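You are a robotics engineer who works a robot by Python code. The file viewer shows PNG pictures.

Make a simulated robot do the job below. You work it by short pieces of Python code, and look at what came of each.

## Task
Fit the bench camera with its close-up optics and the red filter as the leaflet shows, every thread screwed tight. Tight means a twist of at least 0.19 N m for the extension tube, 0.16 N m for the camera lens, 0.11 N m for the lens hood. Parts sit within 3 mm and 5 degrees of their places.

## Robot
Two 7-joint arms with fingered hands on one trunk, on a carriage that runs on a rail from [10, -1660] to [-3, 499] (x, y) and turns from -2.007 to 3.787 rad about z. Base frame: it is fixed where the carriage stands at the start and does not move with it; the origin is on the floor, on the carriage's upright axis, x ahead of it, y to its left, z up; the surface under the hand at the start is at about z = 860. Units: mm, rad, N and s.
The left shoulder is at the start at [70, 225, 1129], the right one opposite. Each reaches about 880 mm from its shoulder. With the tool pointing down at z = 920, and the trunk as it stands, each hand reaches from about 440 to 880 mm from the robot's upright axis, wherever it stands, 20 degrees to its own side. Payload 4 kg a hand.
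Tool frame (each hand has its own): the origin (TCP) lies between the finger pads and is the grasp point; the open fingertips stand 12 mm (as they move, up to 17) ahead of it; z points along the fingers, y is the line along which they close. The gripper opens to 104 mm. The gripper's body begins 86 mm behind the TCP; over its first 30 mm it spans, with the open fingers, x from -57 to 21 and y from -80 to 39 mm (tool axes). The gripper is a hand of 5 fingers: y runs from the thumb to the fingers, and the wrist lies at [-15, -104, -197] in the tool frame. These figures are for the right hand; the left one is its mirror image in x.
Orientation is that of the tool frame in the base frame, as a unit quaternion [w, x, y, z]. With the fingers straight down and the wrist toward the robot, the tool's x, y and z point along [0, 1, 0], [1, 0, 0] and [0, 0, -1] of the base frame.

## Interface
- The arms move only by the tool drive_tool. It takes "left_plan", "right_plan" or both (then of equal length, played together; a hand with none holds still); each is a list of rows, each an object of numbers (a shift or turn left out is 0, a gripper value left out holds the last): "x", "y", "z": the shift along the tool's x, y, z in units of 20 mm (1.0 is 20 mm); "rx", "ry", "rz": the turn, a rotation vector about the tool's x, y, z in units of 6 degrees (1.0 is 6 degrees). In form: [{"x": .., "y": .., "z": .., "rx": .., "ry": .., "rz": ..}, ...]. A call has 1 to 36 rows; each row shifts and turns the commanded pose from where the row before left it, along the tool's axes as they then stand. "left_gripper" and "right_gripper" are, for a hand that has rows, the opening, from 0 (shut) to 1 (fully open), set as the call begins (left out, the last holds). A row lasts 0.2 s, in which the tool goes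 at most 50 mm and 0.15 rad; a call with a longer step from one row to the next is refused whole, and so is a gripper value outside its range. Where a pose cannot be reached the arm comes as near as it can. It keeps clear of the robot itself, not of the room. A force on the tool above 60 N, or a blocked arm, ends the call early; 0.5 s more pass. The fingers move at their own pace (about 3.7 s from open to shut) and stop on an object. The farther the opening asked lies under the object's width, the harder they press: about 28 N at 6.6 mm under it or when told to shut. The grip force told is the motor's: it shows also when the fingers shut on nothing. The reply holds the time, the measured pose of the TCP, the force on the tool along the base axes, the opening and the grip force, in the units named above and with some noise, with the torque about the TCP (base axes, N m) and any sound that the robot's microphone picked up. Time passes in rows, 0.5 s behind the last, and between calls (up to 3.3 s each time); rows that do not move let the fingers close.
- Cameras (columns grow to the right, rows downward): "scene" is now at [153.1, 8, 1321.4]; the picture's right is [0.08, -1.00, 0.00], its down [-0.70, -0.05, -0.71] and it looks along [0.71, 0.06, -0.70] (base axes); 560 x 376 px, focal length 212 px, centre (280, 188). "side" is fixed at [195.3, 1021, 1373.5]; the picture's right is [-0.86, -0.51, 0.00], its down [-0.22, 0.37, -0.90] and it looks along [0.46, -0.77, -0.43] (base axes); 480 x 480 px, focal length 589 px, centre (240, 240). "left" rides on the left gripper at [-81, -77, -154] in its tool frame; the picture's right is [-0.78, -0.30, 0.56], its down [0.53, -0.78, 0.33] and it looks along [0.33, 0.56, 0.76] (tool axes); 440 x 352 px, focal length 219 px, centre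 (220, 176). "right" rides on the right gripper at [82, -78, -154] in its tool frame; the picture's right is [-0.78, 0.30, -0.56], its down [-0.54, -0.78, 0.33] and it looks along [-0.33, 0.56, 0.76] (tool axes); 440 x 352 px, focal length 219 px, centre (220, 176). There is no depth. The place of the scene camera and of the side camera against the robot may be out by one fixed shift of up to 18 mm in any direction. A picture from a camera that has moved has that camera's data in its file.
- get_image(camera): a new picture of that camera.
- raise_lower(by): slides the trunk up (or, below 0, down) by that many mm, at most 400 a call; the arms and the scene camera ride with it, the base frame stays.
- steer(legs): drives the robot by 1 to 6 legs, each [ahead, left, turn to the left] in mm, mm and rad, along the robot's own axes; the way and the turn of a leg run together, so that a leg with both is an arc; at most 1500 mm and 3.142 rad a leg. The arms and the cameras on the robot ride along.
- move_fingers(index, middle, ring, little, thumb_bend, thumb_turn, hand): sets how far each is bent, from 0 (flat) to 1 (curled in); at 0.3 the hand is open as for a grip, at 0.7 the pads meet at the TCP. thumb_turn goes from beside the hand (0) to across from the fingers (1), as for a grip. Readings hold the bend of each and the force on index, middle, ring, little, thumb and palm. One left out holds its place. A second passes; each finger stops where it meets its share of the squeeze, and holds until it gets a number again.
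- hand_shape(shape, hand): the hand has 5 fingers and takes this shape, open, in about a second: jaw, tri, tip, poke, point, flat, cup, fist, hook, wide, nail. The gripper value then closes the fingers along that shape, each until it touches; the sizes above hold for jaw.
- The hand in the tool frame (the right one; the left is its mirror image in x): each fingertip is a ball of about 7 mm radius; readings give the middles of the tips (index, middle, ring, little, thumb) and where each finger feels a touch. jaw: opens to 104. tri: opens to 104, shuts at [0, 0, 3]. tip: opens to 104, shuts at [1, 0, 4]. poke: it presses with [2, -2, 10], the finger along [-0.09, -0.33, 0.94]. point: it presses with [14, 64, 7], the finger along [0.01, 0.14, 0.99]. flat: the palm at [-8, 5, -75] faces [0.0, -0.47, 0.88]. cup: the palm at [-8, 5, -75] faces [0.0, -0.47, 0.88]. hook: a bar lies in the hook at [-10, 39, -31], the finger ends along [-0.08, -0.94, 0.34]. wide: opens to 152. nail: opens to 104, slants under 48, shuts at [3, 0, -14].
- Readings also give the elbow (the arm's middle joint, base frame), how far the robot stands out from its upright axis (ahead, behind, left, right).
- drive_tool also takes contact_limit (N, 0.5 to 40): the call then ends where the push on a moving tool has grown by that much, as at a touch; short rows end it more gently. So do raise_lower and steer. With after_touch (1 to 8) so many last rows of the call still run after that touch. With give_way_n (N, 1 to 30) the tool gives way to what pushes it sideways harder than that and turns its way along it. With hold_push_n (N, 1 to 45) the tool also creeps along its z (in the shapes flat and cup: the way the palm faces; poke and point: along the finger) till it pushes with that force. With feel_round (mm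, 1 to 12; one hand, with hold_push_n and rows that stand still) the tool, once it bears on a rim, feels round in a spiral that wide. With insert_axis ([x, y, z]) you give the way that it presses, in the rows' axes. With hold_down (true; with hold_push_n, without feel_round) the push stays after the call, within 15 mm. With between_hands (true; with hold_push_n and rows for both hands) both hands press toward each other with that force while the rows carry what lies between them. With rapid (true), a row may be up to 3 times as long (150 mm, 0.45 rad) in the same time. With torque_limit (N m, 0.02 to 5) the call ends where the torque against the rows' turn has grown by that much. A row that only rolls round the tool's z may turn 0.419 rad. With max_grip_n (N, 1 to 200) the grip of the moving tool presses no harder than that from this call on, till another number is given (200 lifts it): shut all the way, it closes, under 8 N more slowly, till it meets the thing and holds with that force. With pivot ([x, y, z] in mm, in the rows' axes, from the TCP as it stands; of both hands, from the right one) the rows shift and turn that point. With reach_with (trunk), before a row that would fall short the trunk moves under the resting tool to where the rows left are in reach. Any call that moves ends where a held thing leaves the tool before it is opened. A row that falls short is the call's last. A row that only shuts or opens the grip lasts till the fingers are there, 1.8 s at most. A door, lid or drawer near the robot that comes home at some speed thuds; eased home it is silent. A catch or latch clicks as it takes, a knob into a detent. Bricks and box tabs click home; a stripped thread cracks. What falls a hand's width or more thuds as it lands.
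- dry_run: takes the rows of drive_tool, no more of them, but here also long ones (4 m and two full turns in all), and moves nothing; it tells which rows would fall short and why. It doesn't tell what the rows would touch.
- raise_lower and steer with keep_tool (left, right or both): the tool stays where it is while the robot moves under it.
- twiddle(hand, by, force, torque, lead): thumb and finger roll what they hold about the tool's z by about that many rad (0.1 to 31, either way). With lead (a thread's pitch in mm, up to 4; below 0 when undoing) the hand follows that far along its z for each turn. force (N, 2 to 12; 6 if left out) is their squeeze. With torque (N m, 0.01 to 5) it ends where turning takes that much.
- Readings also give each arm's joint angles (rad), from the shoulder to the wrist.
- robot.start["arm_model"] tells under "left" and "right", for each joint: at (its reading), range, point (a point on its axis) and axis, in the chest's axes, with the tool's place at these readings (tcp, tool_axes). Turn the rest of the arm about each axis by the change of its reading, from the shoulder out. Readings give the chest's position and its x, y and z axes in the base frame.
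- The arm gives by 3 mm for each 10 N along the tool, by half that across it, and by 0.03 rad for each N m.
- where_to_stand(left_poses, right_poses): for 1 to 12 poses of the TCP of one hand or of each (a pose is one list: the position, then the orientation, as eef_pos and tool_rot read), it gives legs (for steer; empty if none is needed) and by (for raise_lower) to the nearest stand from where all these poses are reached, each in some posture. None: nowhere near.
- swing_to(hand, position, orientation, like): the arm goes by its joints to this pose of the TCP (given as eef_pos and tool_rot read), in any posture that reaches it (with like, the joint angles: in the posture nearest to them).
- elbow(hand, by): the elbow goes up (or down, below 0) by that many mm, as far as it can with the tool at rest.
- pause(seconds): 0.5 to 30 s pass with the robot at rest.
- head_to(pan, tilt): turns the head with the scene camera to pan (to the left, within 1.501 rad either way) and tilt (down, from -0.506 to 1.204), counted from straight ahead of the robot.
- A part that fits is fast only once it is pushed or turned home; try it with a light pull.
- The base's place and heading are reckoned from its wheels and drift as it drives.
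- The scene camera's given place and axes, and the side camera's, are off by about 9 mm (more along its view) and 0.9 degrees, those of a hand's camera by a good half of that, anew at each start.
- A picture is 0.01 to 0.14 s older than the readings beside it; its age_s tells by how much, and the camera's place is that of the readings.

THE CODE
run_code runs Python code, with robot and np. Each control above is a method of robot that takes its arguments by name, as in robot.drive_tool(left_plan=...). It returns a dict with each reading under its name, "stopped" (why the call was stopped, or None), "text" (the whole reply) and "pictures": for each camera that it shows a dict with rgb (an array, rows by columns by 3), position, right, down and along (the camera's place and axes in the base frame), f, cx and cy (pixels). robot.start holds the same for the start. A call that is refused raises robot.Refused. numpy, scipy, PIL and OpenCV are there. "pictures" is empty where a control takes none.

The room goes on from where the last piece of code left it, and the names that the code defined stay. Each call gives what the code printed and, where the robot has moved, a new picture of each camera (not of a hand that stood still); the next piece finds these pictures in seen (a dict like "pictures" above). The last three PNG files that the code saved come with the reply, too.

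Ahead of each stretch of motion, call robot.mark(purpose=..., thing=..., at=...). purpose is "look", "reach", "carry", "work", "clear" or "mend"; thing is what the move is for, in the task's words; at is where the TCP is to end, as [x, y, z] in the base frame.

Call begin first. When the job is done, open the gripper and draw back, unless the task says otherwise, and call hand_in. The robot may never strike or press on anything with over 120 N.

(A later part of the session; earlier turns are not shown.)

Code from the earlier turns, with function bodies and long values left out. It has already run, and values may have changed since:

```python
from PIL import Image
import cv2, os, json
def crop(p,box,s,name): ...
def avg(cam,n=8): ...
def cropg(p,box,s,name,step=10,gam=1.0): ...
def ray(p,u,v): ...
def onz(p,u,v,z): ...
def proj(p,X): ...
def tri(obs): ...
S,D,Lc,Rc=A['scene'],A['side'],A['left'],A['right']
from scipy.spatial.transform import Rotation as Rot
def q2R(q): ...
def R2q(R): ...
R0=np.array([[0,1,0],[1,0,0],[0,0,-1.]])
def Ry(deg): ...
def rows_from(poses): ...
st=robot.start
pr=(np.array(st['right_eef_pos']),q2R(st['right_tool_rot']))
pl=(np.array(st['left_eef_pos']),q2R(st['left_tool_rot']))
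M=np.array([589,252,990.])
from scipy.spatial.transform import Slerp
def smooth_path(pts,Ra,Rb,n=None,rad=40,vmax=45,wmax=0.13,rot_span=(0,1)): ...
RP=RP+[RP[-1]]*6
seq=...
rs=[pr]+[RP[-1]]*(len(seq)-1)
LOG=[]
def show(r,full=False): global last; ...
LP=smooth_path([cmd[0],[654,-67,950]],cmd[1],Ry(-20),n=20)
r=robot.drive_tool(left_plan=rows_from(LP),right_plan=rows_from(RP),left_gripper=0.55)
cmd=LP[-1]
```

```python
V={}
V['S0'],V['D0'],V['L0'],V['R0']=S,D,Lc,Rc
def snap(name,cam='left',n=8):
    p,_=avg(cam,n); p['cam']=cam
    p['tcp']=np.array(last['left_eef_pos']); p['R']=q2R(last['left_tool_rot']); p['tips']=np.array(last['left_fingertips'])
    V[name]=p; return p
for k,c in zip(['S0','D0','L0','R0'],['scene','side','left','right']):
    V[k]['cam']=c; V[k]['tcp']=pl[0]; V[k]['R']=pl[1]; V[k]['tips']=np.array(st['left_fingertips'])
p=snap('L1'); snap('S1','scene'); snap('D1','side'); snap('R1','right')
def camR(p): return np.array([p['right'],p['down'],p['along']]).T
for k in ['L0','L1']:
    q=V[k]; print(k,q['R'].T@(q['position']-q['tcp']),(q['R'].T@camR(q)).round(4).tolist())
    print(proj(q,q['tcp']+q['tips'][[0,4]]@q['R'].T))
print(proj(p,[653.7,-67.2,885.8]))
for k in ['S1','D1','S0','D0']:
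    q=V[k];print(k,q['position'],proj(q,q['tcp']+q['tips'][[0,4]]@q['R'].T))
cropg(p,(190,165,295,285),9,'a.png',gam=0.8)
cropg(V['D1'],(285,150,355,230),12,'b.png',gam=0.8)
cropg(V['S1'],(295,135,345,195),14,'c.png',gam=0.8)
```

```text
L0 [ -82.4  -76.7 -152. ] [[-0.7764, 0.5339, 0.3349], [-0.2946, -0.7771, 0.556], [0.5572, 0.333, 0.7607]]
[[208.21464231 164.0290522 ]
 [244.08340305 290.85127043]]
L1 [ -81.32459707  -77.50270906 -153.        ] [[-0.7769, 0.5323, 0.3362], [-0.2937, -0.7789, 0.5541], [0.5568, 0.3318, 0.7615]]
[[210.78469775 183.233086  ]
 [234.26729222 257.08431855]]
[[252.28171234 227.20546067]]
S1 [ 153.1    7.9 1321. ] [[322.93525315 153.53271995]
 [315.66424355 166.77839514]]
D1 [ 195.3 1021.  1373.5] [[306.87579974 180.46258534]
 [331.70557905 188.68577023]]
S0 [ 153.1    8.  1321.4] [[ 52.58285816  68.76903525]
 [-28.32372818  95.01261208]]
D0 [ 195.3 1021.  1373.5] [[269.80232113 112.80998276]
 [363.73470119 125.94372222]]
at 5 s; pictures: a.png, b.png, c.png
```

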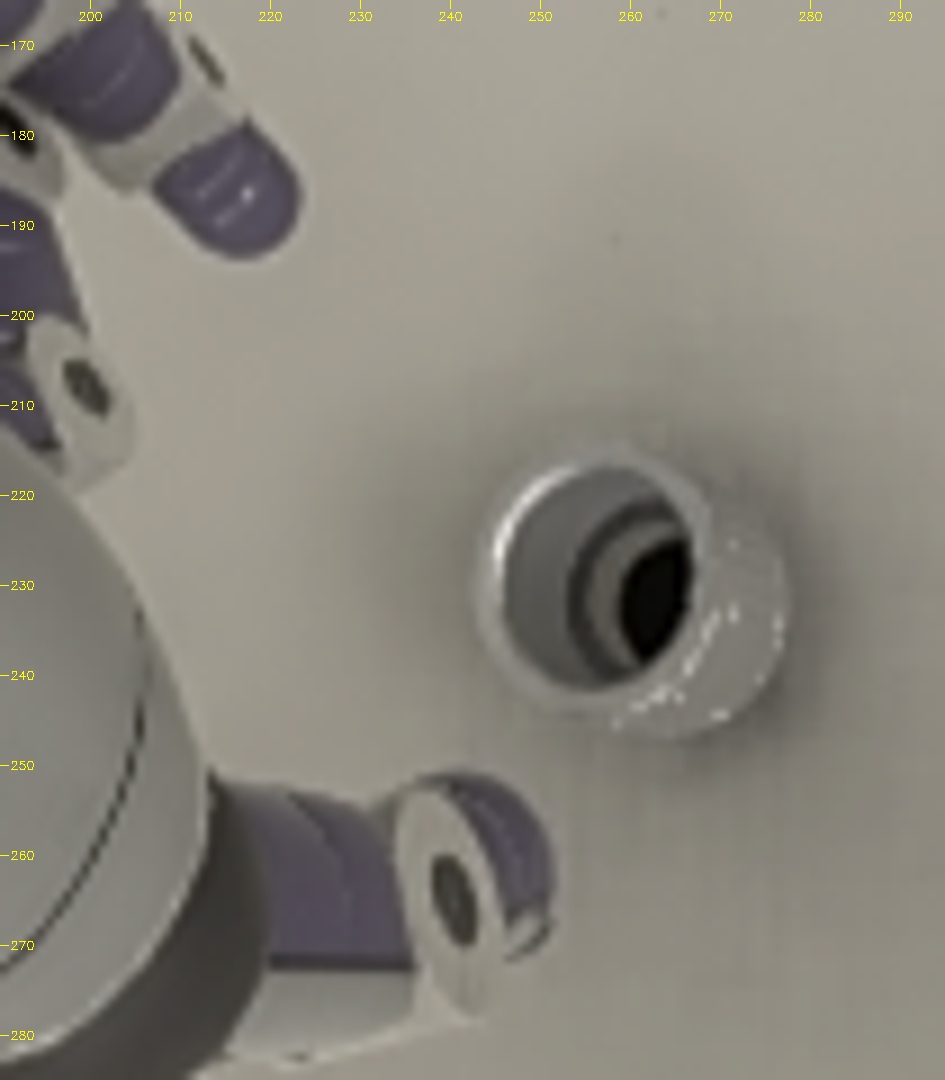

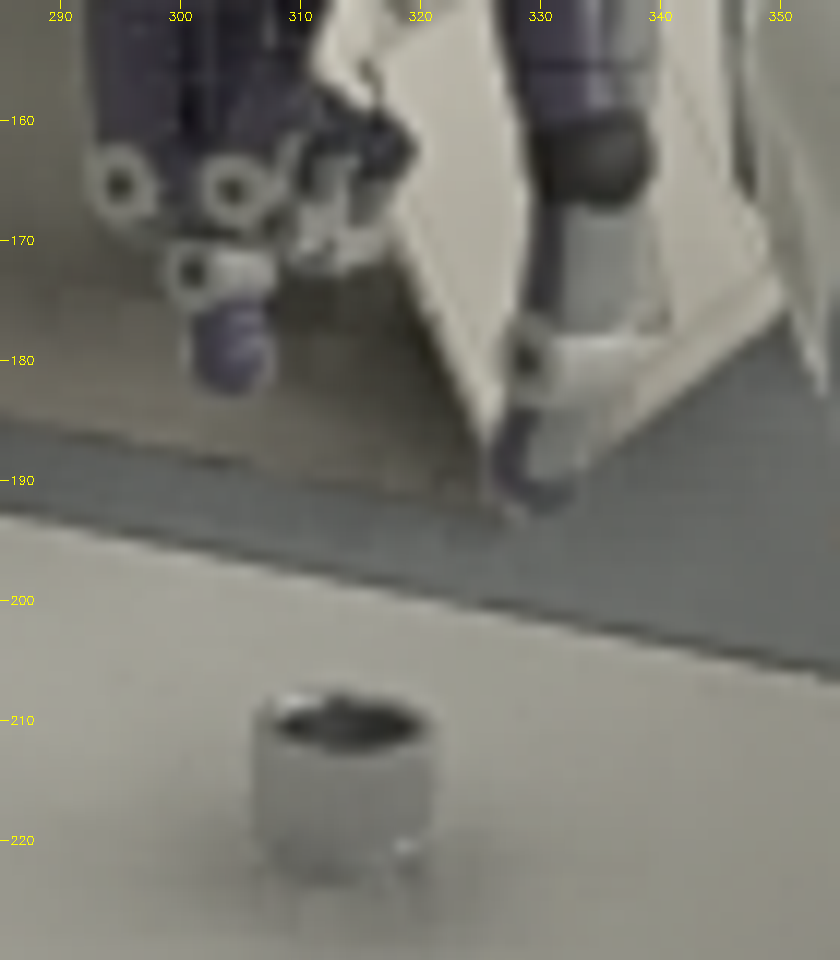

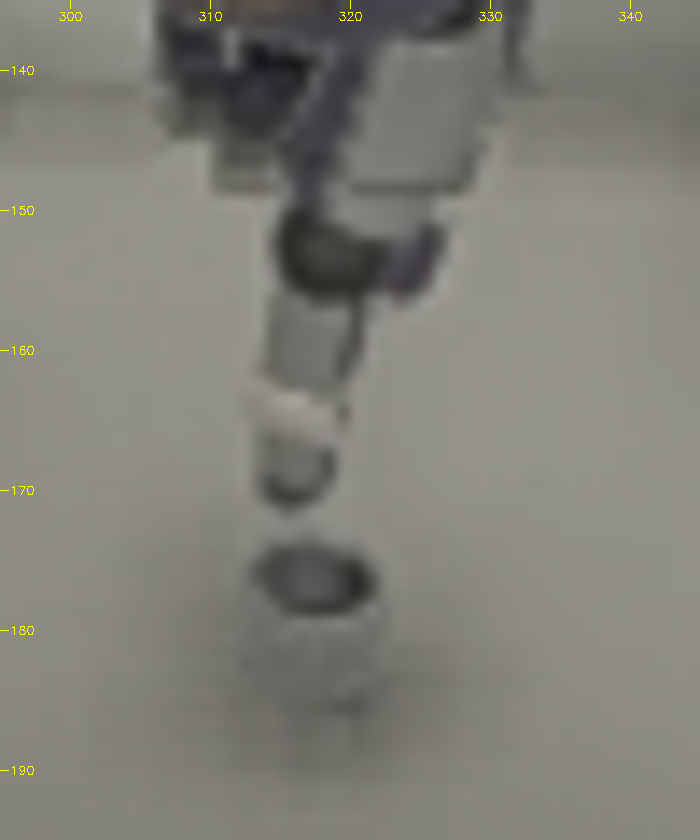

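```python
def montage(items,name,h=12,s=11,cols=5,gam=0.8):
    T=[]
    for k,u,v in items:
        box=(int(u)-h,int(v)-h,int(u)+h,int(v)+h)
        im=cropg(V[k],box,s,None,step=5,gam=gam)
        cv2.drawMarker(im,(int((u-box[0])*s),int((v-box[1])*s)),(255,0,0),cv2.MARKER_CROSS,10,1)
        cv2.putText(im,f'{k} {u},{v}',(50,2*h*s-6),0,0.45,(0,255,255),1); T.append(im)
    while len(T)%cols: T.append(np.zeros_like(T[0]))
    Image.fromarray(np.vstack([np.hstack(T[i:i+cols]) for i in range(0,len(T),cols)])).save(name)
montage([('L1',226,87),('R0',211,187),('R1',113,88),('S0',348,143),('D0',247,186),
         ('L1',429,81),('R0',224,303),('R1',101,180),('S0',389,187),('D0',360,185),
         ('L1',341,100),('R0',202,259),('R1',100,150),('S0',372,177),('D0',328,193),
         ('L1',216.2,186.6),('L1',241.5,261),('L0',213,167),('L0',252,295),('L1',256.3,229.2)],'a.png')
montage([('D0',362,125),('D0',268,112),('S0',52,69),('R0',226,167),('R0',190,297),
         ('S0',343,61),('R1',160,21),('S0',388,73),('D0',277,78),('D1',471,41)],'b.png')
```

```text
at 5 s; pictures: a.png, b.png
```

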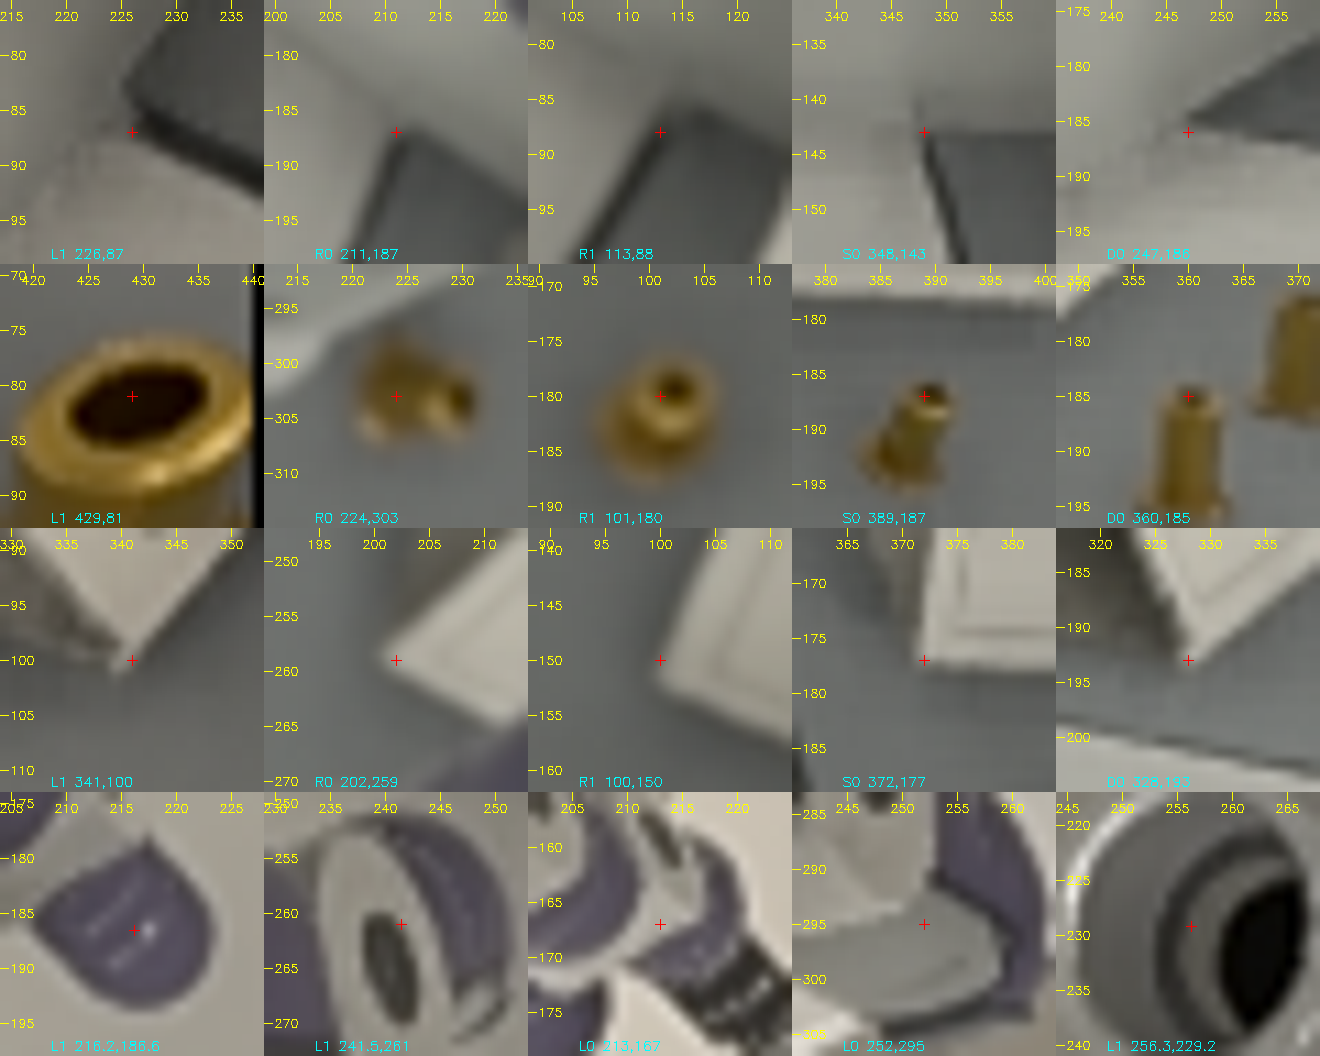

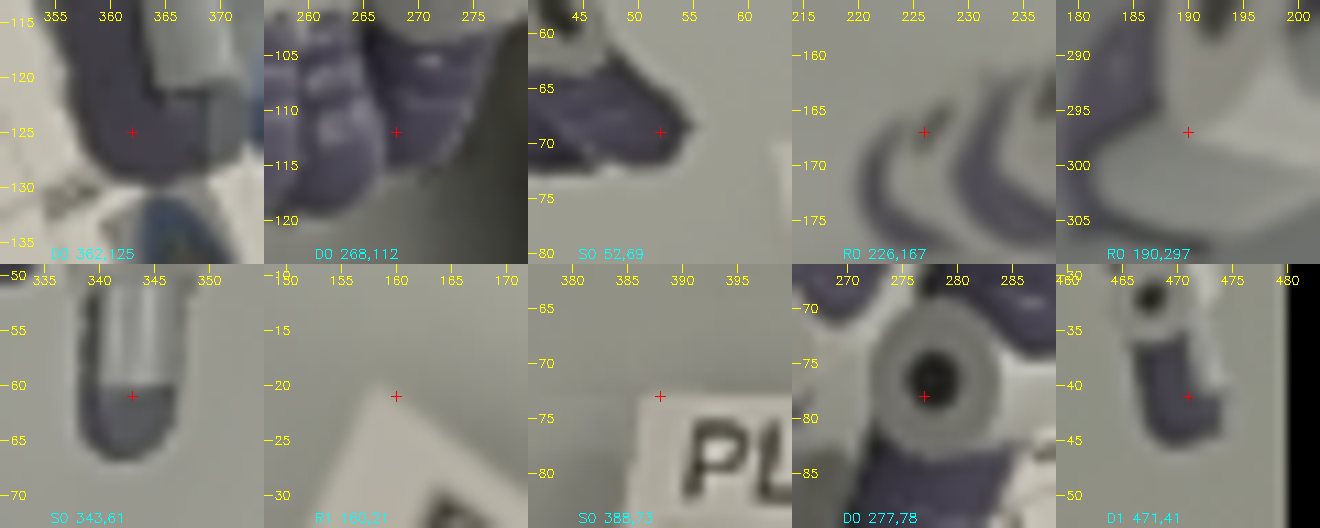

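```python
from scipy.optimize import least_squares
OBS={
'mount':[('S0',205.2,174.0),('D0',271.4,256.8),('L0',355.3,143.5)],
'tube':[('S0',317.5,176.3),('D0',313.8,210.3),('R0',132.3,241.3),('L1',256.3,229.2)],
'hood':[('S0',272.7,197.8),('D0',337.8,239.6),('R0',27.7,268.2)],
'lens':[('S0',152.6,181.7),('D0',242.2,308.7),('L0',297.5,195.6)],
'red':[('S0',234.9,174.9),('D0',247.7,267.3),('L0',360.8,118.7)],
'green':[('S0',134.2,199.1),('D0',232.3,367.6),('L0',283.9,223.3)],
'sFL':[('L0',327.8,159.2),('D0',240,297.4)],
'sFR':[('L0',371.6,132.9),('S0',229.2,183.6)],
'sNR':[('L0',392.3,152.8),('S0',223.8,197.5),('D0',299,281.3)],
'sNL':[('L0',343.9,179.5),('S0',190.3,196),('D0',272.5,307.3)],
'bush':[('L1',429.4,81.8),('R0',229.6,303.4),('R1',102.4,179.4),('S0',389.6,187),('D0',360.2,185.1)],
'gLL':[('L1',340.8,99.8),('R0',200.5,258.7),('R1',99.5,152),('S0',371.2,177.6),('D0',328,193)],
'lLR':[('S0',204,172),('D0',216,292),('L0',317.7,144.3)],
'gTL':[('R1',158.3,19.8),('S0',386,72.8)],
}
def tipw(k,i): q=V[k]; return q['tcp']+q['R']@q['tips'][i]
rt0=np.array(st['right_eef_pos'])+q2R(st['right_tool_rot'])@np.array(st['right_fingertips'][4])
rt1=np.array(last['right_eef_pos'])+q2R(last['right_tool_rot'])@np.array(last['right_fingertips'][4])
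KNOWN=[('L1',tipw('L1',0),216.2,186.6,0.6),('L1',tipw('L1',4),241.5,261,1.0),('L0',tipw('L0',0),213.8,166.8,1.0),('L0',tipw('L0',4),252,295,1.5),
('D1',tipw('L1',0),304.2,179.7,0.5),('D1',tipw('L1',4),329.8,188.7,0.6),('S1',tipw('L1',0),323.6,153.7,0.6),('S1',tipw('L1',4),316,168.0,0.6),
('D0',tipw('L0',4),362.5,123.6,1),('D0',tipw('L0',0),268.7,110.5,1),('S0',tipw('L0',0),50.7,68.5,1),('S0',rt0,342.2,62.5,0.8),('D1',rt1,470.2,42.2,0.7)]
CAMS=['scene','side','left','right']
CORR={c:np.zeros(6) for c in CAMS}
def fix(p,corr=None):
    c=(corr or CORR)[p['cam']]; Rm=camR(p); U,_,Wt=np.linalg.svd(Rm); Rm=U@Wt
    R2=Rm@Rot.from_rotvec(np.radians(c[3:])).as_matrix()
    q=dict(p); q['position']=np.array(p['position'])+Rm@c[:3]; q['right'],q['down'],q['along']=R2.T; return q
def BA(verbose=True):
    global CORR,PT
    names=list(OBS); X0=[tri([(V[o[0]],o[1],o[2]) for o in OBS[n]])[0] for n in names]
    def unpack(x): return {c:x[6*i:6*i+6] for i,c in enumerate(CAMS)},dict(zip(names,x[24:].reshape(-1,3)))
    def res(x,lab=None):
        C,Pn=unpack(x); F={k:fix(V[k],C) for k in V}; out=[]
        for n in names:
            for o in OBS[n]:
                e=proj(F[o[0]],Pn[n])[0]-o[1:3]; out+=list(e/(o[3] if len(o)>3 else 0.35))
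                if lab is not None and np.abs(e).max()>0.5: lab.append((n,o[0],e.round(1)))
        for k,X,u,v,s in KNOWN:
            e=proj(F[k],X)[0]-[u,v]; out+=list(e/s)
            if lab is not None: lab.append(('known',k,e.round(1)))
        for c in CAMS:
            sp,sr=(10,0.6) if c in('scene','side') else (3.5,0.35)
            out+=list(C[c][:3]/sp)+list(C[c][3:]/sr)
        return np.array(out)
    s=least_squares(res,np.r_[np.zeros(24),np.ravel(X0)],loss='soft_l1',f_scale=2)
    CORR,PT=unpack(s.x); sd=np.sqrt(np.diag(np.linalg.inv(s.jac.T@s.jac))); SC,SP=unpack(sd)
    if verbose:
        lab=[];res(s.x,lab); print(s.cost,[(a,b,c.tolist()) for a,b,c in lab])
        for c in CAMS: print(c,CORR[c].round(2),SC[c].round(2))
        for n in names: print(n,PT[n].round(1),SP[n].round(1))
BA()
```

```text
208.45720858382867 [('bush', 'R0', [-22.9, -10.1]), ('gLL', 'R0', [0.6, 0.5]), ('gLL', 'S0', [-0.2, -0.6]), ('lLR', 'S0', [0.1, 0.6]), ('known', 'L1', [0.7, 0.2]), ('known', 'L1', [-0.3, -0.6]), ('known', 'L0', [0.3, 0.8]), ('known', 'L0', [-0.7, -1.1]), ('known', 'D1', [-0.0, 0.1]), ('known', 'D1', [-0.8, -0.8]), ('known', 'S1', [0.3, 0.5]), ('known', 'S1', [0.4, -0.3]), ('known', 'D0', [0.1, -0.1]), ('known', 'D0', [0.2, 0.3]), ('known', 'S0', [-2.2, 0.1]), ('known', 'S0', [-0.6, -0.5]), ('known', 'D1', [0.3, -0.5])]
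scene [ 3.98 -1.88  8.66  0.15 -0.44 -0.02] [2.22 2.98 1.16 0.29 0.19 0.12]
side [-4.6   4.82 -2.82  0.14  0.44  0.08] [1.47 1.74 3.45 0.09 0.08 0.16]
left [-3.93 -3.69 -2.62 -0.05 -0.5   0.14] [0.73 0.85 1.04 0.18 0.16 0.13]
right [ 3.54 -0.28 -5.03  1.04  0.19  0.12] [2.5  2.69 1.65 0.27 0.27 0.19]
mount [591.8 252.3 929.7] [1.  0.9 1.1]
tube [655.3 -66.6 886.2] [0.7 0.5 1. ]
hood [550.7  58.6 892.5] [0.8 0.8 1.1]
lens [563.3 396.8 916. ] [1.1 1.  1.3]
red [668.  196.8 863.9] [1.2 1.1 1.3]
green [540.4 462.8 863.6] [1.2 1.2 1.5]
sFL [621.9 303.1 868.9] [1.3 1.2 1.5]
sFR [622.6 203.  867. ] [1.5 1.1 2.1]
sNR [562.2 202.9 868.4] [1.  1.  1.2]
sNL [561.9 302.3 868.3] [1.1 1.  1.3]
bush [ 625.5 -272.5  885.3] [0.8 0.9 1.1]
gLL [ 694.  -242.3  861.3] [0.9 0.9 1.2]
lLR [671.2 300.4 863.7] [1.3 1.1 1.4]
gTL [ 843.6 -241.2 1123.6] [4.1 1.4 2.2]
at 5 s; pictures: none, as the robot has not moved
```

```python
OBS['bush']=[o for o in OBS['bush'] if o[0]!='R0']
BA()
def circ(c,r,n=90,R=np.eye(3)):
    t=np.linspace(0,2*np.pi,n,endpoint=False); return np.array(c,float)+np.c_[r*np.cos(t),r*np.sin(t),0*t]@R.T
def over(k,circles,h=None,size=440,gam=0.7,n=48,center=None):
    q=fix(V[k]); pts=[proj(q,circ(c[0],c[1],n,*(c[2:3]))) for c in circles]; al=np.vstack(pts)
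    m=(al.min(0)+al.max(0))/2 if center is None else center
    if h is None: h=int((al.max(0)-al.min(0)).max()/2*1.3+2)
    box=(int(m[0])-h,int(m[1])-h,int(m[0])+h,int(m[1])+h); s=(size+0.01)/(2*h)
    im=cropg(q,box,s,None,step=10,gam=gam)
    cols=[(255,0,0),(0,255,0),(0,255,255),(255,0,255),(255,255,0),(255,128,0)]
    for i,pp in enumerate(pts):
        for u,v in pp: cv2.circle(im,(int((u-box[0])*s),int((v-box[1])*s)),1,cols[i%6],-1)
    cv2.putText(im,k,(size-40,size-8),0,0.5,(0,255,255),1)
    return im
def grid(T,name,cols=3):
    T=list(T)
    while len(T)%cols: T.append(np.zeros_like(T[0]))
    Image.fromarray(np.vstack([np.hstack(T[i:i+cols]) for i in range(0,len(T),cols)])).save(name)
def stack(xy,L): return [([xy[0],xy[1],z],r) for z,r in L]
t=PT['tube'];m=PT['mount'];l=PT['lens'];h=PT['hood'];g=PT['green']
tm=stack(t,[(t[2],13),(t[2],15),(866,15),(860,12.5)])
mm=stack(m,[(m[2],13),(m[2],18),(m[2]-7,18)])
grid([over(k,tm) for k in('L1','D0','R0')]+[over(k,mm) for k in('L0','D0','S0')],'a.png')
lm=stack(l,[(916,16),(916,20),(910,22),(872,22),(866,15),(860,12.5)])
hm=stack(h,[(892,28),(876,25),(860,25)])
grid([over(k,lm) for k in('L0','D0','S0')]+[over(k,hm) for k in('R0','D0','S0')],'b.png')
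gm=stack(g,[(868,15.5),(860,15.5)]);rm=stack(PT['red'],[(868,15.5),(860,15.5)])
grid([over(k,gm) for k in('L0','D0','S0')]+[over(k,rm) for k in('L0','D0','R0')],'c.png')
```

```text
21.364669566414783 [('lLR', 'S0', [0.1, 0.7]), ('known', 'L1', [0.5, 0.1]), ('known', 'L1', [-0.4, -0.4]), ('known', 'L0', [0.2, 0.8]), ('known', 'L0', [-0.7, -0.8]), ('known', 'D1', [-0.1, 0.1]), ('known', 'D1', [-0.9, -0.8]), ('known', 'S1', [0.4, 0.6]), ('known', 'S1', [0.5, -0.3]), ('known', 'D0', [-0.0, -0.0]), ('known', 'D0', [0.0, 0.3]), ('known', 'S0', [-1.8, -0.0]), ('known', 'S0', [-0.3, -0.4]), ('known', 'D1', [0.4, -0.5])]
scene [ 3.08 -1.35  8.45  0.21 -0.39 -0.03] [2.18 2.91 1.12 0.28 0.18 0.11]
side [-4.28  4.43 -1.96  0.13  0.44  0.06] [1.46 1.73 3.46 0.09 0.08 0.16]
left [-3.98 -3.67 -2.04 -0.06 -0.45  0.13] [0.72 0.84 1.02 0.18 0.16 0.13]
right [ 4.4  -4.38 -8.1   0.62  0.27 -0.01] [2.63 2.75 1.53 0.27 0.28 0.18]
mount [591.4 252.5 930. ] [1.  0.9 1.1]
tube [655.1 -66.7 886.4] [0.7 0.5 0.9]
hood [549.9  59.3 893.2] [0.8 0.8 1.1]
lens [562.9 396.7 916.3] [1.1 1.  1.2]
red [667.6 197.  864.3] [1.2 1.1 1.3]
green [540.1 462.5 863.9] [1.2 1.2 1.5]
sFL [621.5 303.  869.3] [1.3 1.2 1.5]
sFR [622.3 203.1 867.4] [1.5 1.1 2.1]
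sNR [561.9 203.  868.8] [1.  1.  1.2]
sNL [561.6 302.3 868.8] [1.1 1.  1.3]
bush [ 625.7 -272.3  885.1] [0.7 0.9 1.1]
gLL [ 693.8 -242.2  861.6] [0.9 0.8 1.2]
lLR [670.7 300.4 864.1] [1.3 1.1 1.4]
gTL [ 845.  -241.  1124.3] [4.  1.3 2.1]
at 5 s; pictures: a.png, b.png, c.png
```

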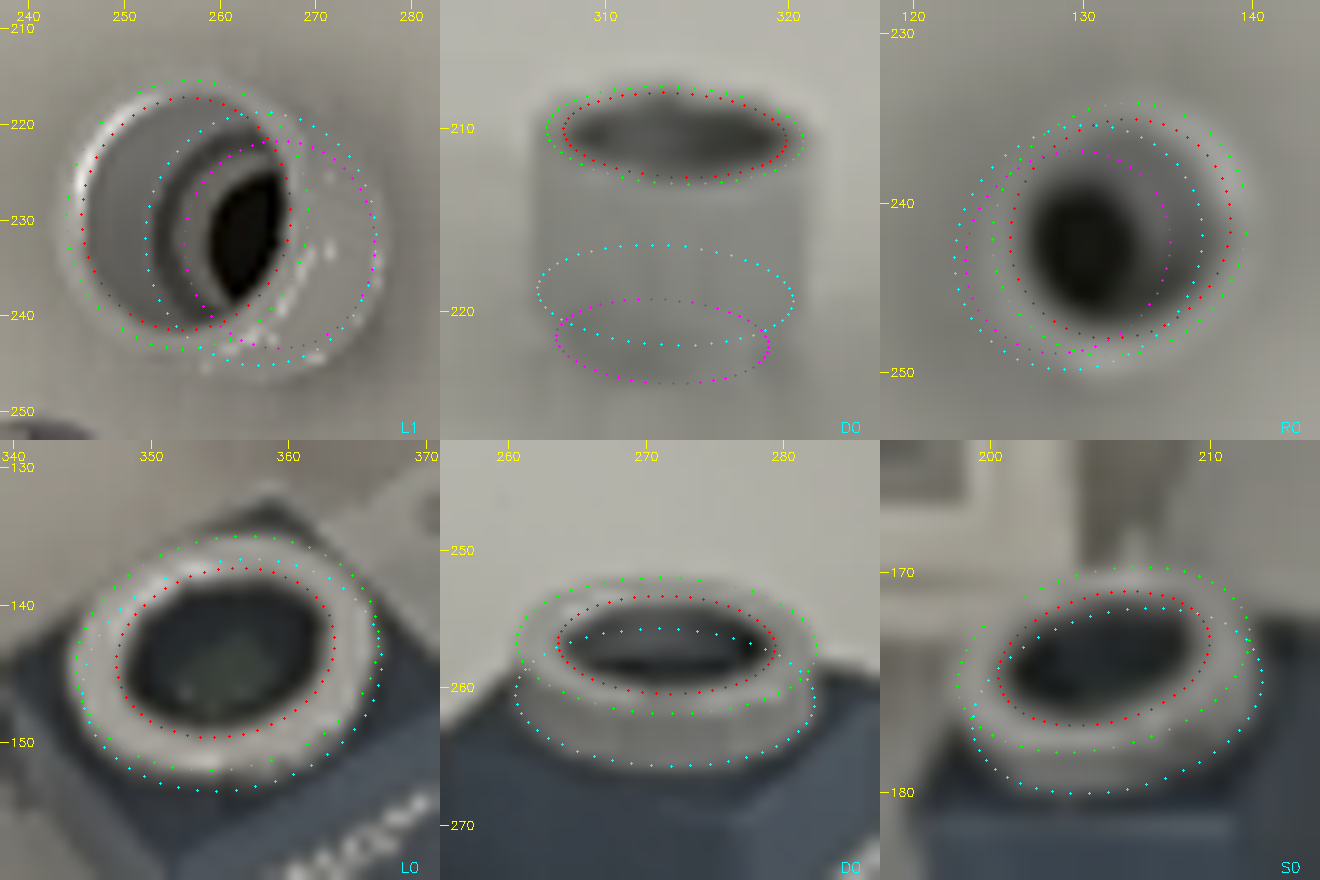

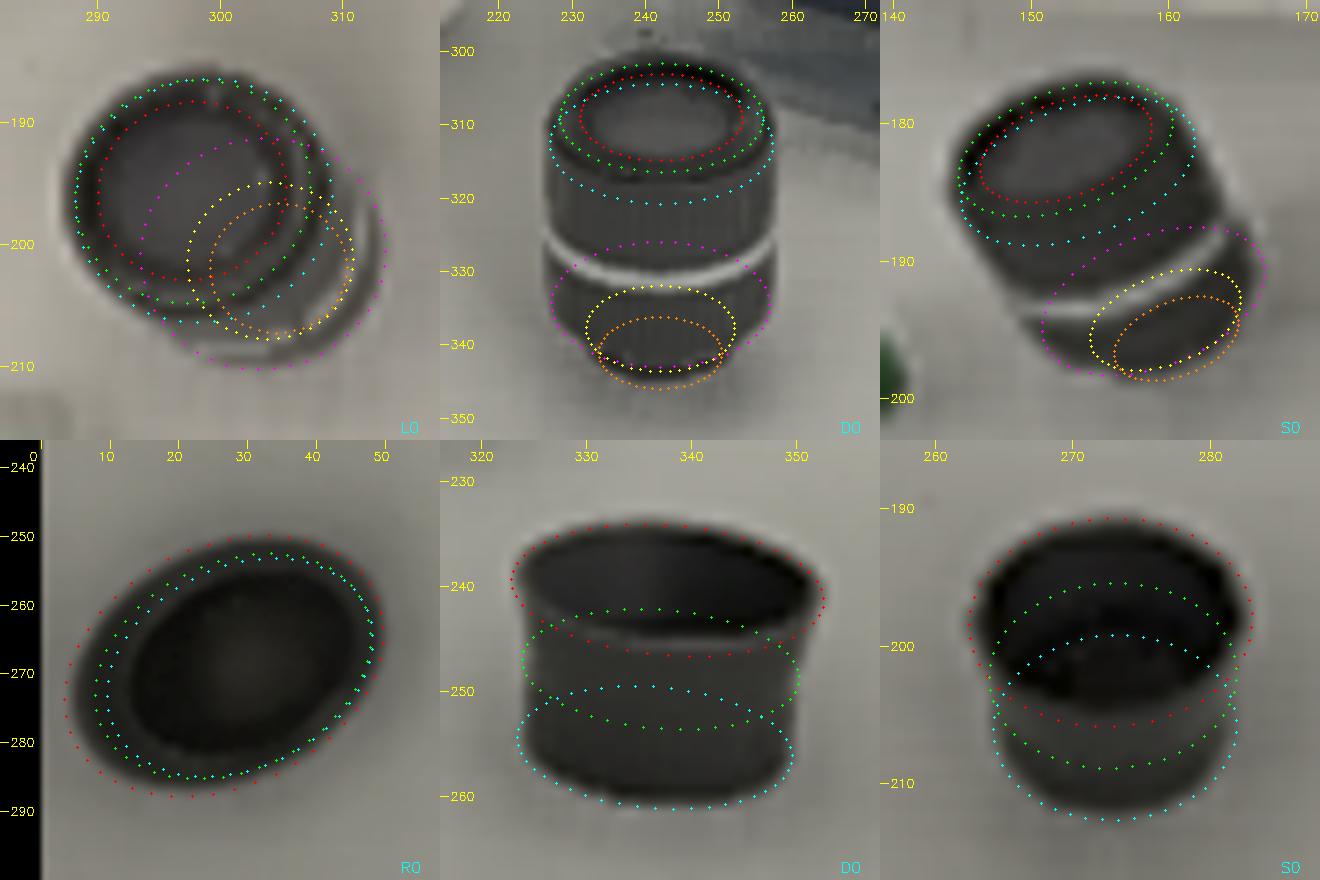

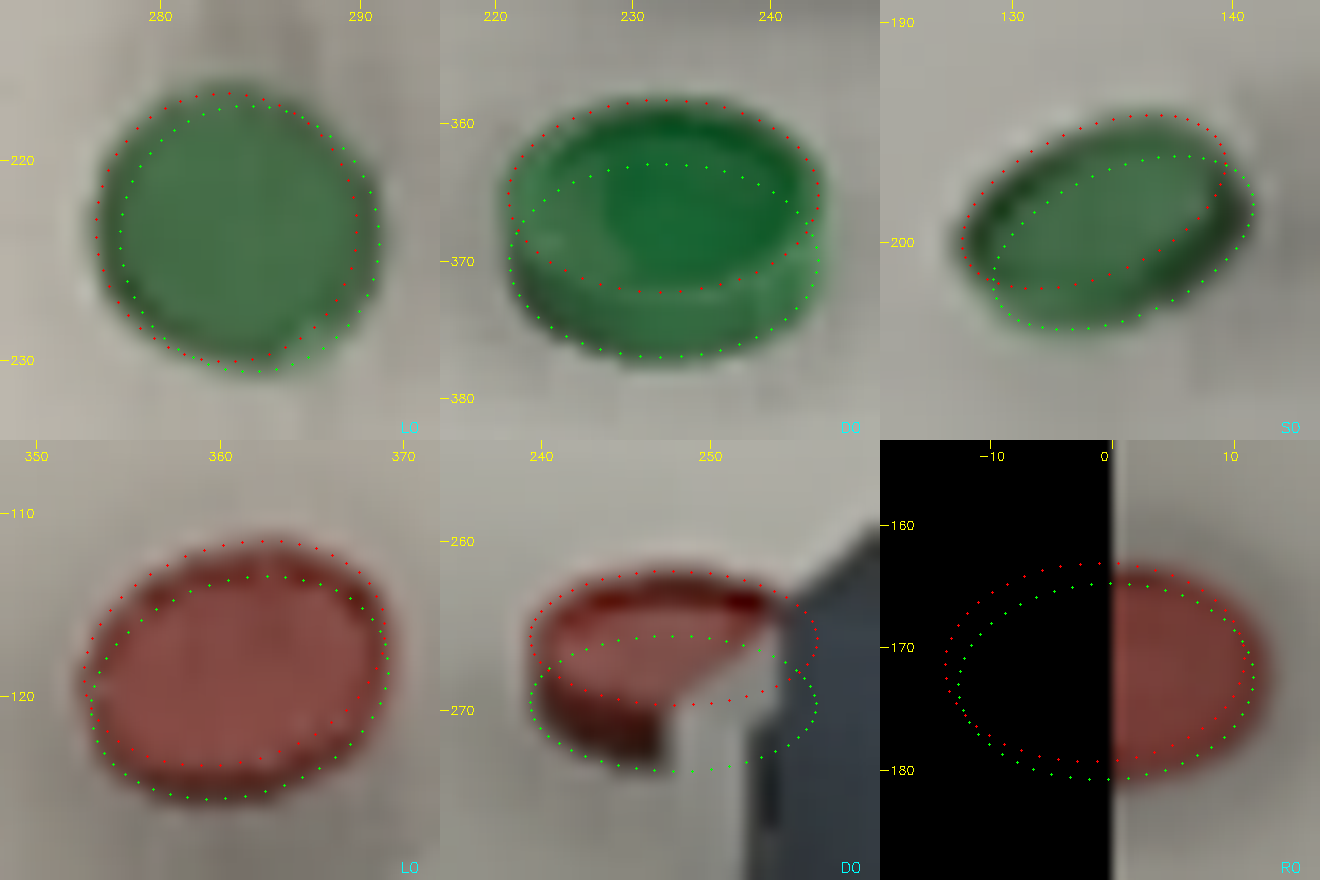

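```python
print(q2R(last['right_tool_rot']).T@(V['R1']['position']-np.array(last['right_eef_pos'])))
def go(pts,R=None,n=None,rad=40,tail=0,quiet=False,rot_span=(0,1),vmax=45,**kw):
    global cmd
    P_=smooth_path([cmd[0]]+list(pts),cmd[1],cmd[1] if R is None else R,n=n,rad=rad,rot_span=rot_span,vmax=vmax)
    rows=rows_from(P_)+[dict(x=0.0)]*tail
    r=robot.drive_tool(left_plan=rows,**kw); cmd=P_[-1]
    show(r); print('stopped',r['stopped'],'cmd',cmd[0].round(1),'err',(np.array(r['left_eef_pos'])-cmd[0]).round(1))
    return r
r=go([[655.4,-66.4,881]],n=5,left_gripper=0.46)
p=snap('L2'); snap('D2','side'); snap('S2','scene')
print(p['R'].T@(p['position']-p['tcp']),(p['R'].T@camR(p)).round(4).tolist())
print(r['pictures'].keys(), [ (k,v['position']) for k,v in r['pictures'].items()], p['position'])
tm=stack(t,[(t[2],13),(t[2],16),(866,16)])
grid([over('L2',tm,h=45,size=660),over('D2',tm,h=25,size=660),over('S2',tm,h=20,size=660)],'a.png',cols=2)
print(proj(fix(p),[tipw('L2',0),tipw('L2',4),t]))
```

```text
[  81.47067624  -77.49181649 -153.22374911]
clock: 6.8
left_eef_pos: [655.2, -65.9, 881.9]
left_tool_rot: [0.0, 0.819, 0.574, 0.0]
left_contact_force: [0.0, -0.1, -0.6]
left_torque: [0.06, 0.02, -0.02]
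left_opening: 45.8
left_grasp_force: 0.0
left_bend: [0.51, 0.93, 0.95, 0.96, 0.52, 1.0]
left_finger forces: [0.0, 0.0, 0.1, 0.1, 0.0, 0.1]
left_fingertips: [[0.7, 30.8, 3.9], [8.5, -4.3, -46.1], [25.1, -6.6, -55.5], [35.7, -8.2, -61.5], [-0.3, -31.6, 2.7]]
left_joint angles: [1.29, 0.147, -1.295, 1.299, 0.792, -1.237, 0.787]
left joints allow a turn about the tool's z of: [1.396, -1.396]
chest position: [0.4, -0.2, 1127.9]
stopped None cmd [655.4 -66.4 881. ] err [-0.2  0.5  0.9]
[ -82.75197668  -76.45266742 -152.8       ] [[-0.7775, 0.5319, 0.3358], [-0.2919, -0.778, 0.5565], [0.5572, 0.3345, 0.76]]
dict_keys([]) [] [ 555.1 -117.6 1034.7]
[[216.64121703 193.61876228]
 [238.91460334 257.56635368]
 [222.42310456 219.76385052]]
at 7 s; pictures: scene, left, side, a.png
```

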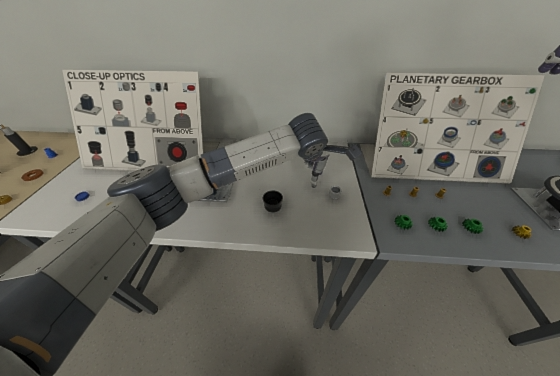

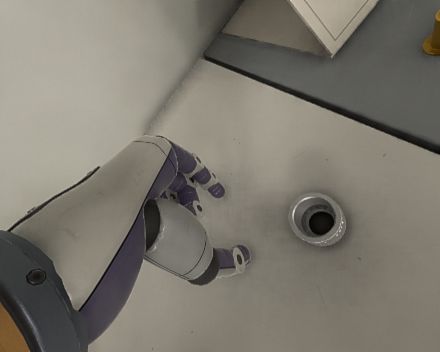

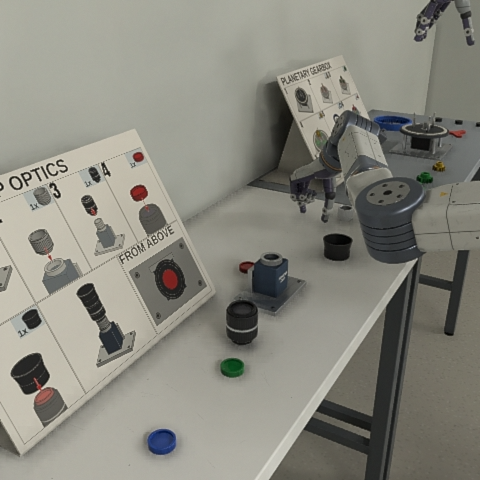

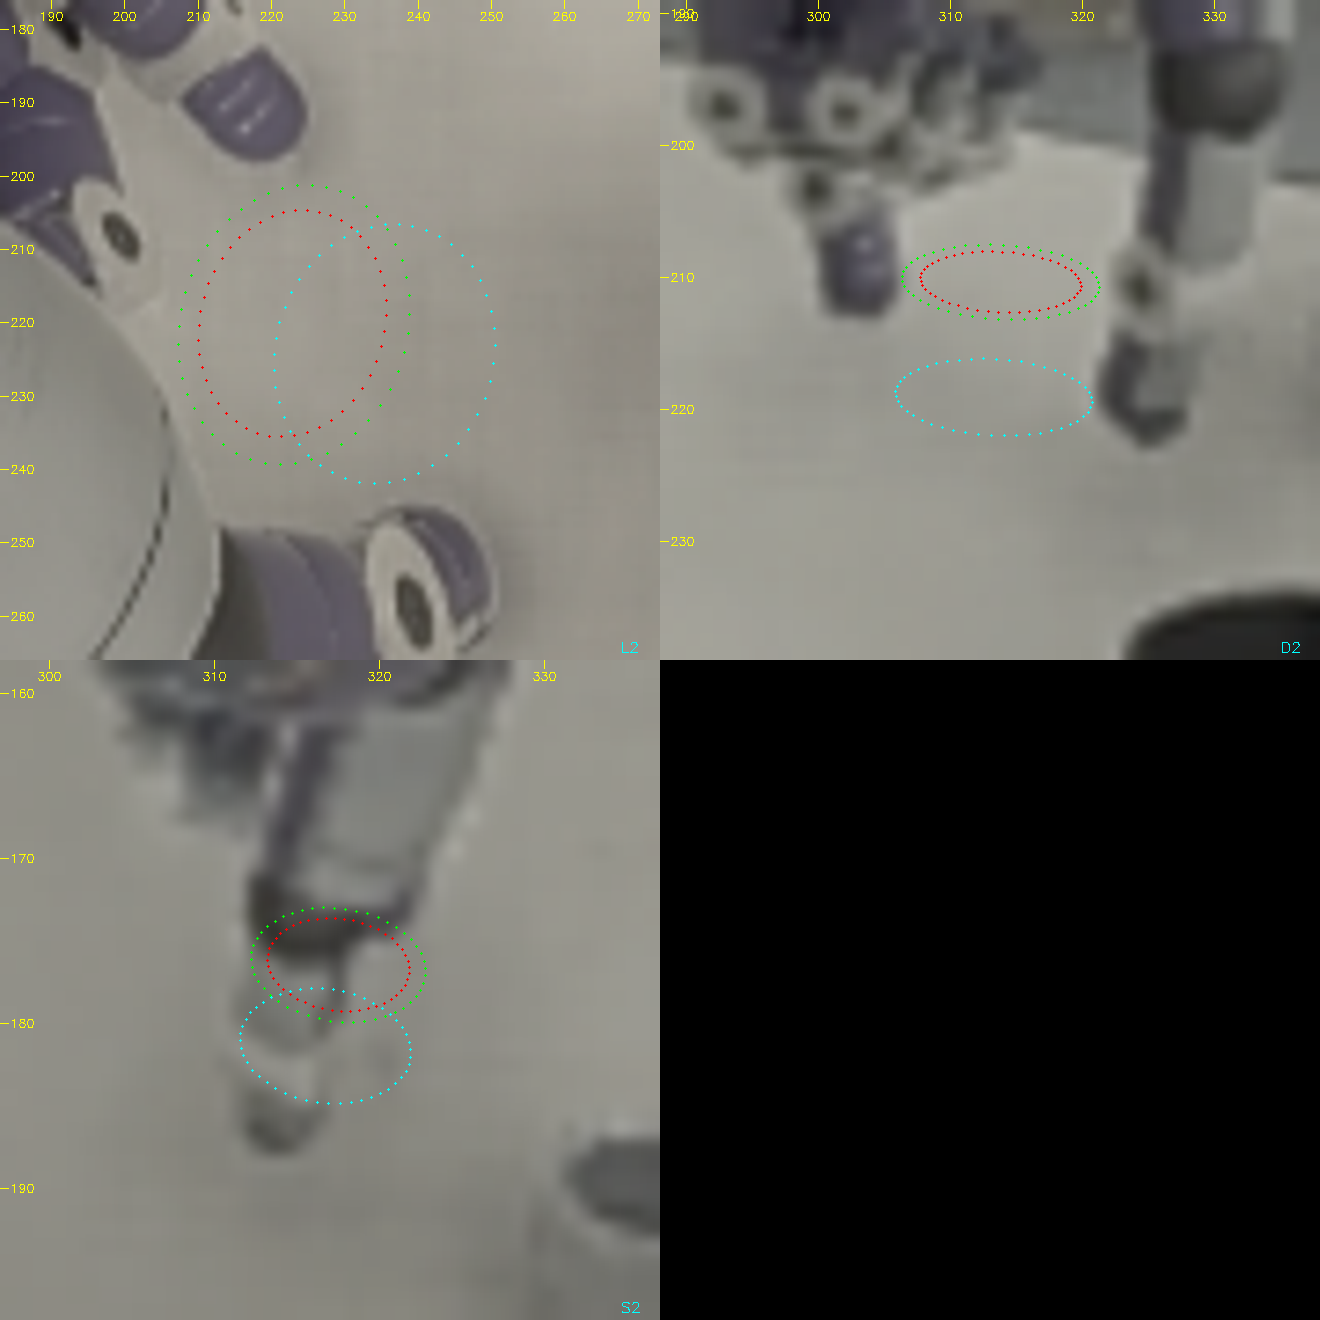

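```python
print(last['text'])
a=cropg(V['L2'],(280,182,356,258),660.01/76,None,gam=0.8)
b=cropg(V['S2'],(322,180,350,208),660.01/28,None,gam=0.8)
c=cropg(V['D2'],(332,190,362,220),660.01/30,None,gam=0.8)
d=cropg(V['L1'],(235,205,285,255),660.01/50,None,gam=0.8)
grid([a,b,c,d],'a.png',cols=2)
snap('R2','right')
cropg(V['R2'],(0,50,140,220),6,'b.png',gam=0.8)
```

```text
clock: 6.8
left_eef_pos: [655.2, -65.9, 881.9]
left_tool_rot: [0.0, 0.819, 0.574, 0.0]
left_contact_force: [0.0, -0.1, -0.6]
left_torque: [0.06, 0.02, -0.02]
left_opening: 45.8
left_grasp_force: 0.0
left_shape: tip
left_bend: [0.51, 0.93, 0.95, 0.96, 0.52, 1.0]
left_finger forces: [0.0, 0.0, 0.1, 0.1, 0.0, 0.1]
left_fingertips: [[0.7, 30.8, 3.9], [8.5, -4.3, -46.1], [25.1, -6.6, -55.5], [35.7, -8.2, -61.5], [-0.3, -31.6, 2.7]]
left_joint angles: [1.29, 0.147, -1.295, 1.299, 0.792, -1.237, 0.787]
left_elbow: [397.6, 257.7, 1039.6]
right_eef_pos: [499.5, -369.2, 1218.1]
right_tool_rot: [0.001, 0.766, 0.643, 0.0]
right_contact_force: [0.7, 0.1, 0.3]
right_torque: [-0.02, 0.0, -0.01]
right_opening: 103.5
right_grasp_force: 0.0
right_shape: jaw
right_bend: [0.3, 0.3, 0.3, 0.3, 0.3, 0.97]
right_finger forces: [0.1, 0.0, 0.0, 0.0, 0.0, 0.0]
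right_fingertips: [[5.5, 57.9, 3.2], [-10.8, 58.2, 4.7], [-28.5, 59.1, 0.1], [-43.1, 57.3, -18.9], [0.2, -58.9, 1.3]]
right_joint angles: [1.958, 1.126, -1.14, 1.745, -1.735, 1.848, -2.436]
right_elbow: [218.1, -524.0, 1198.3]
left joints allow a turn about the tool's z of: [1.396, -1.396]
trunk travel left (down, up): [-624.0, 316.0]
robot x, y, heading: [-1.9, 1.3, -0.001]
stands out: [705.0, 228.0, 720.0, 1881.0]
chest position: [0.4, -0.2, 1127.9]
chest axes: [[1.0, 0.0, 0.0], [0.0, 1.0, 0.0], [0.0, 0.0, 1.0]]
head pan, tilt: [0.077, 0.78]
at 7 s; pictures: a.png, b.png
```

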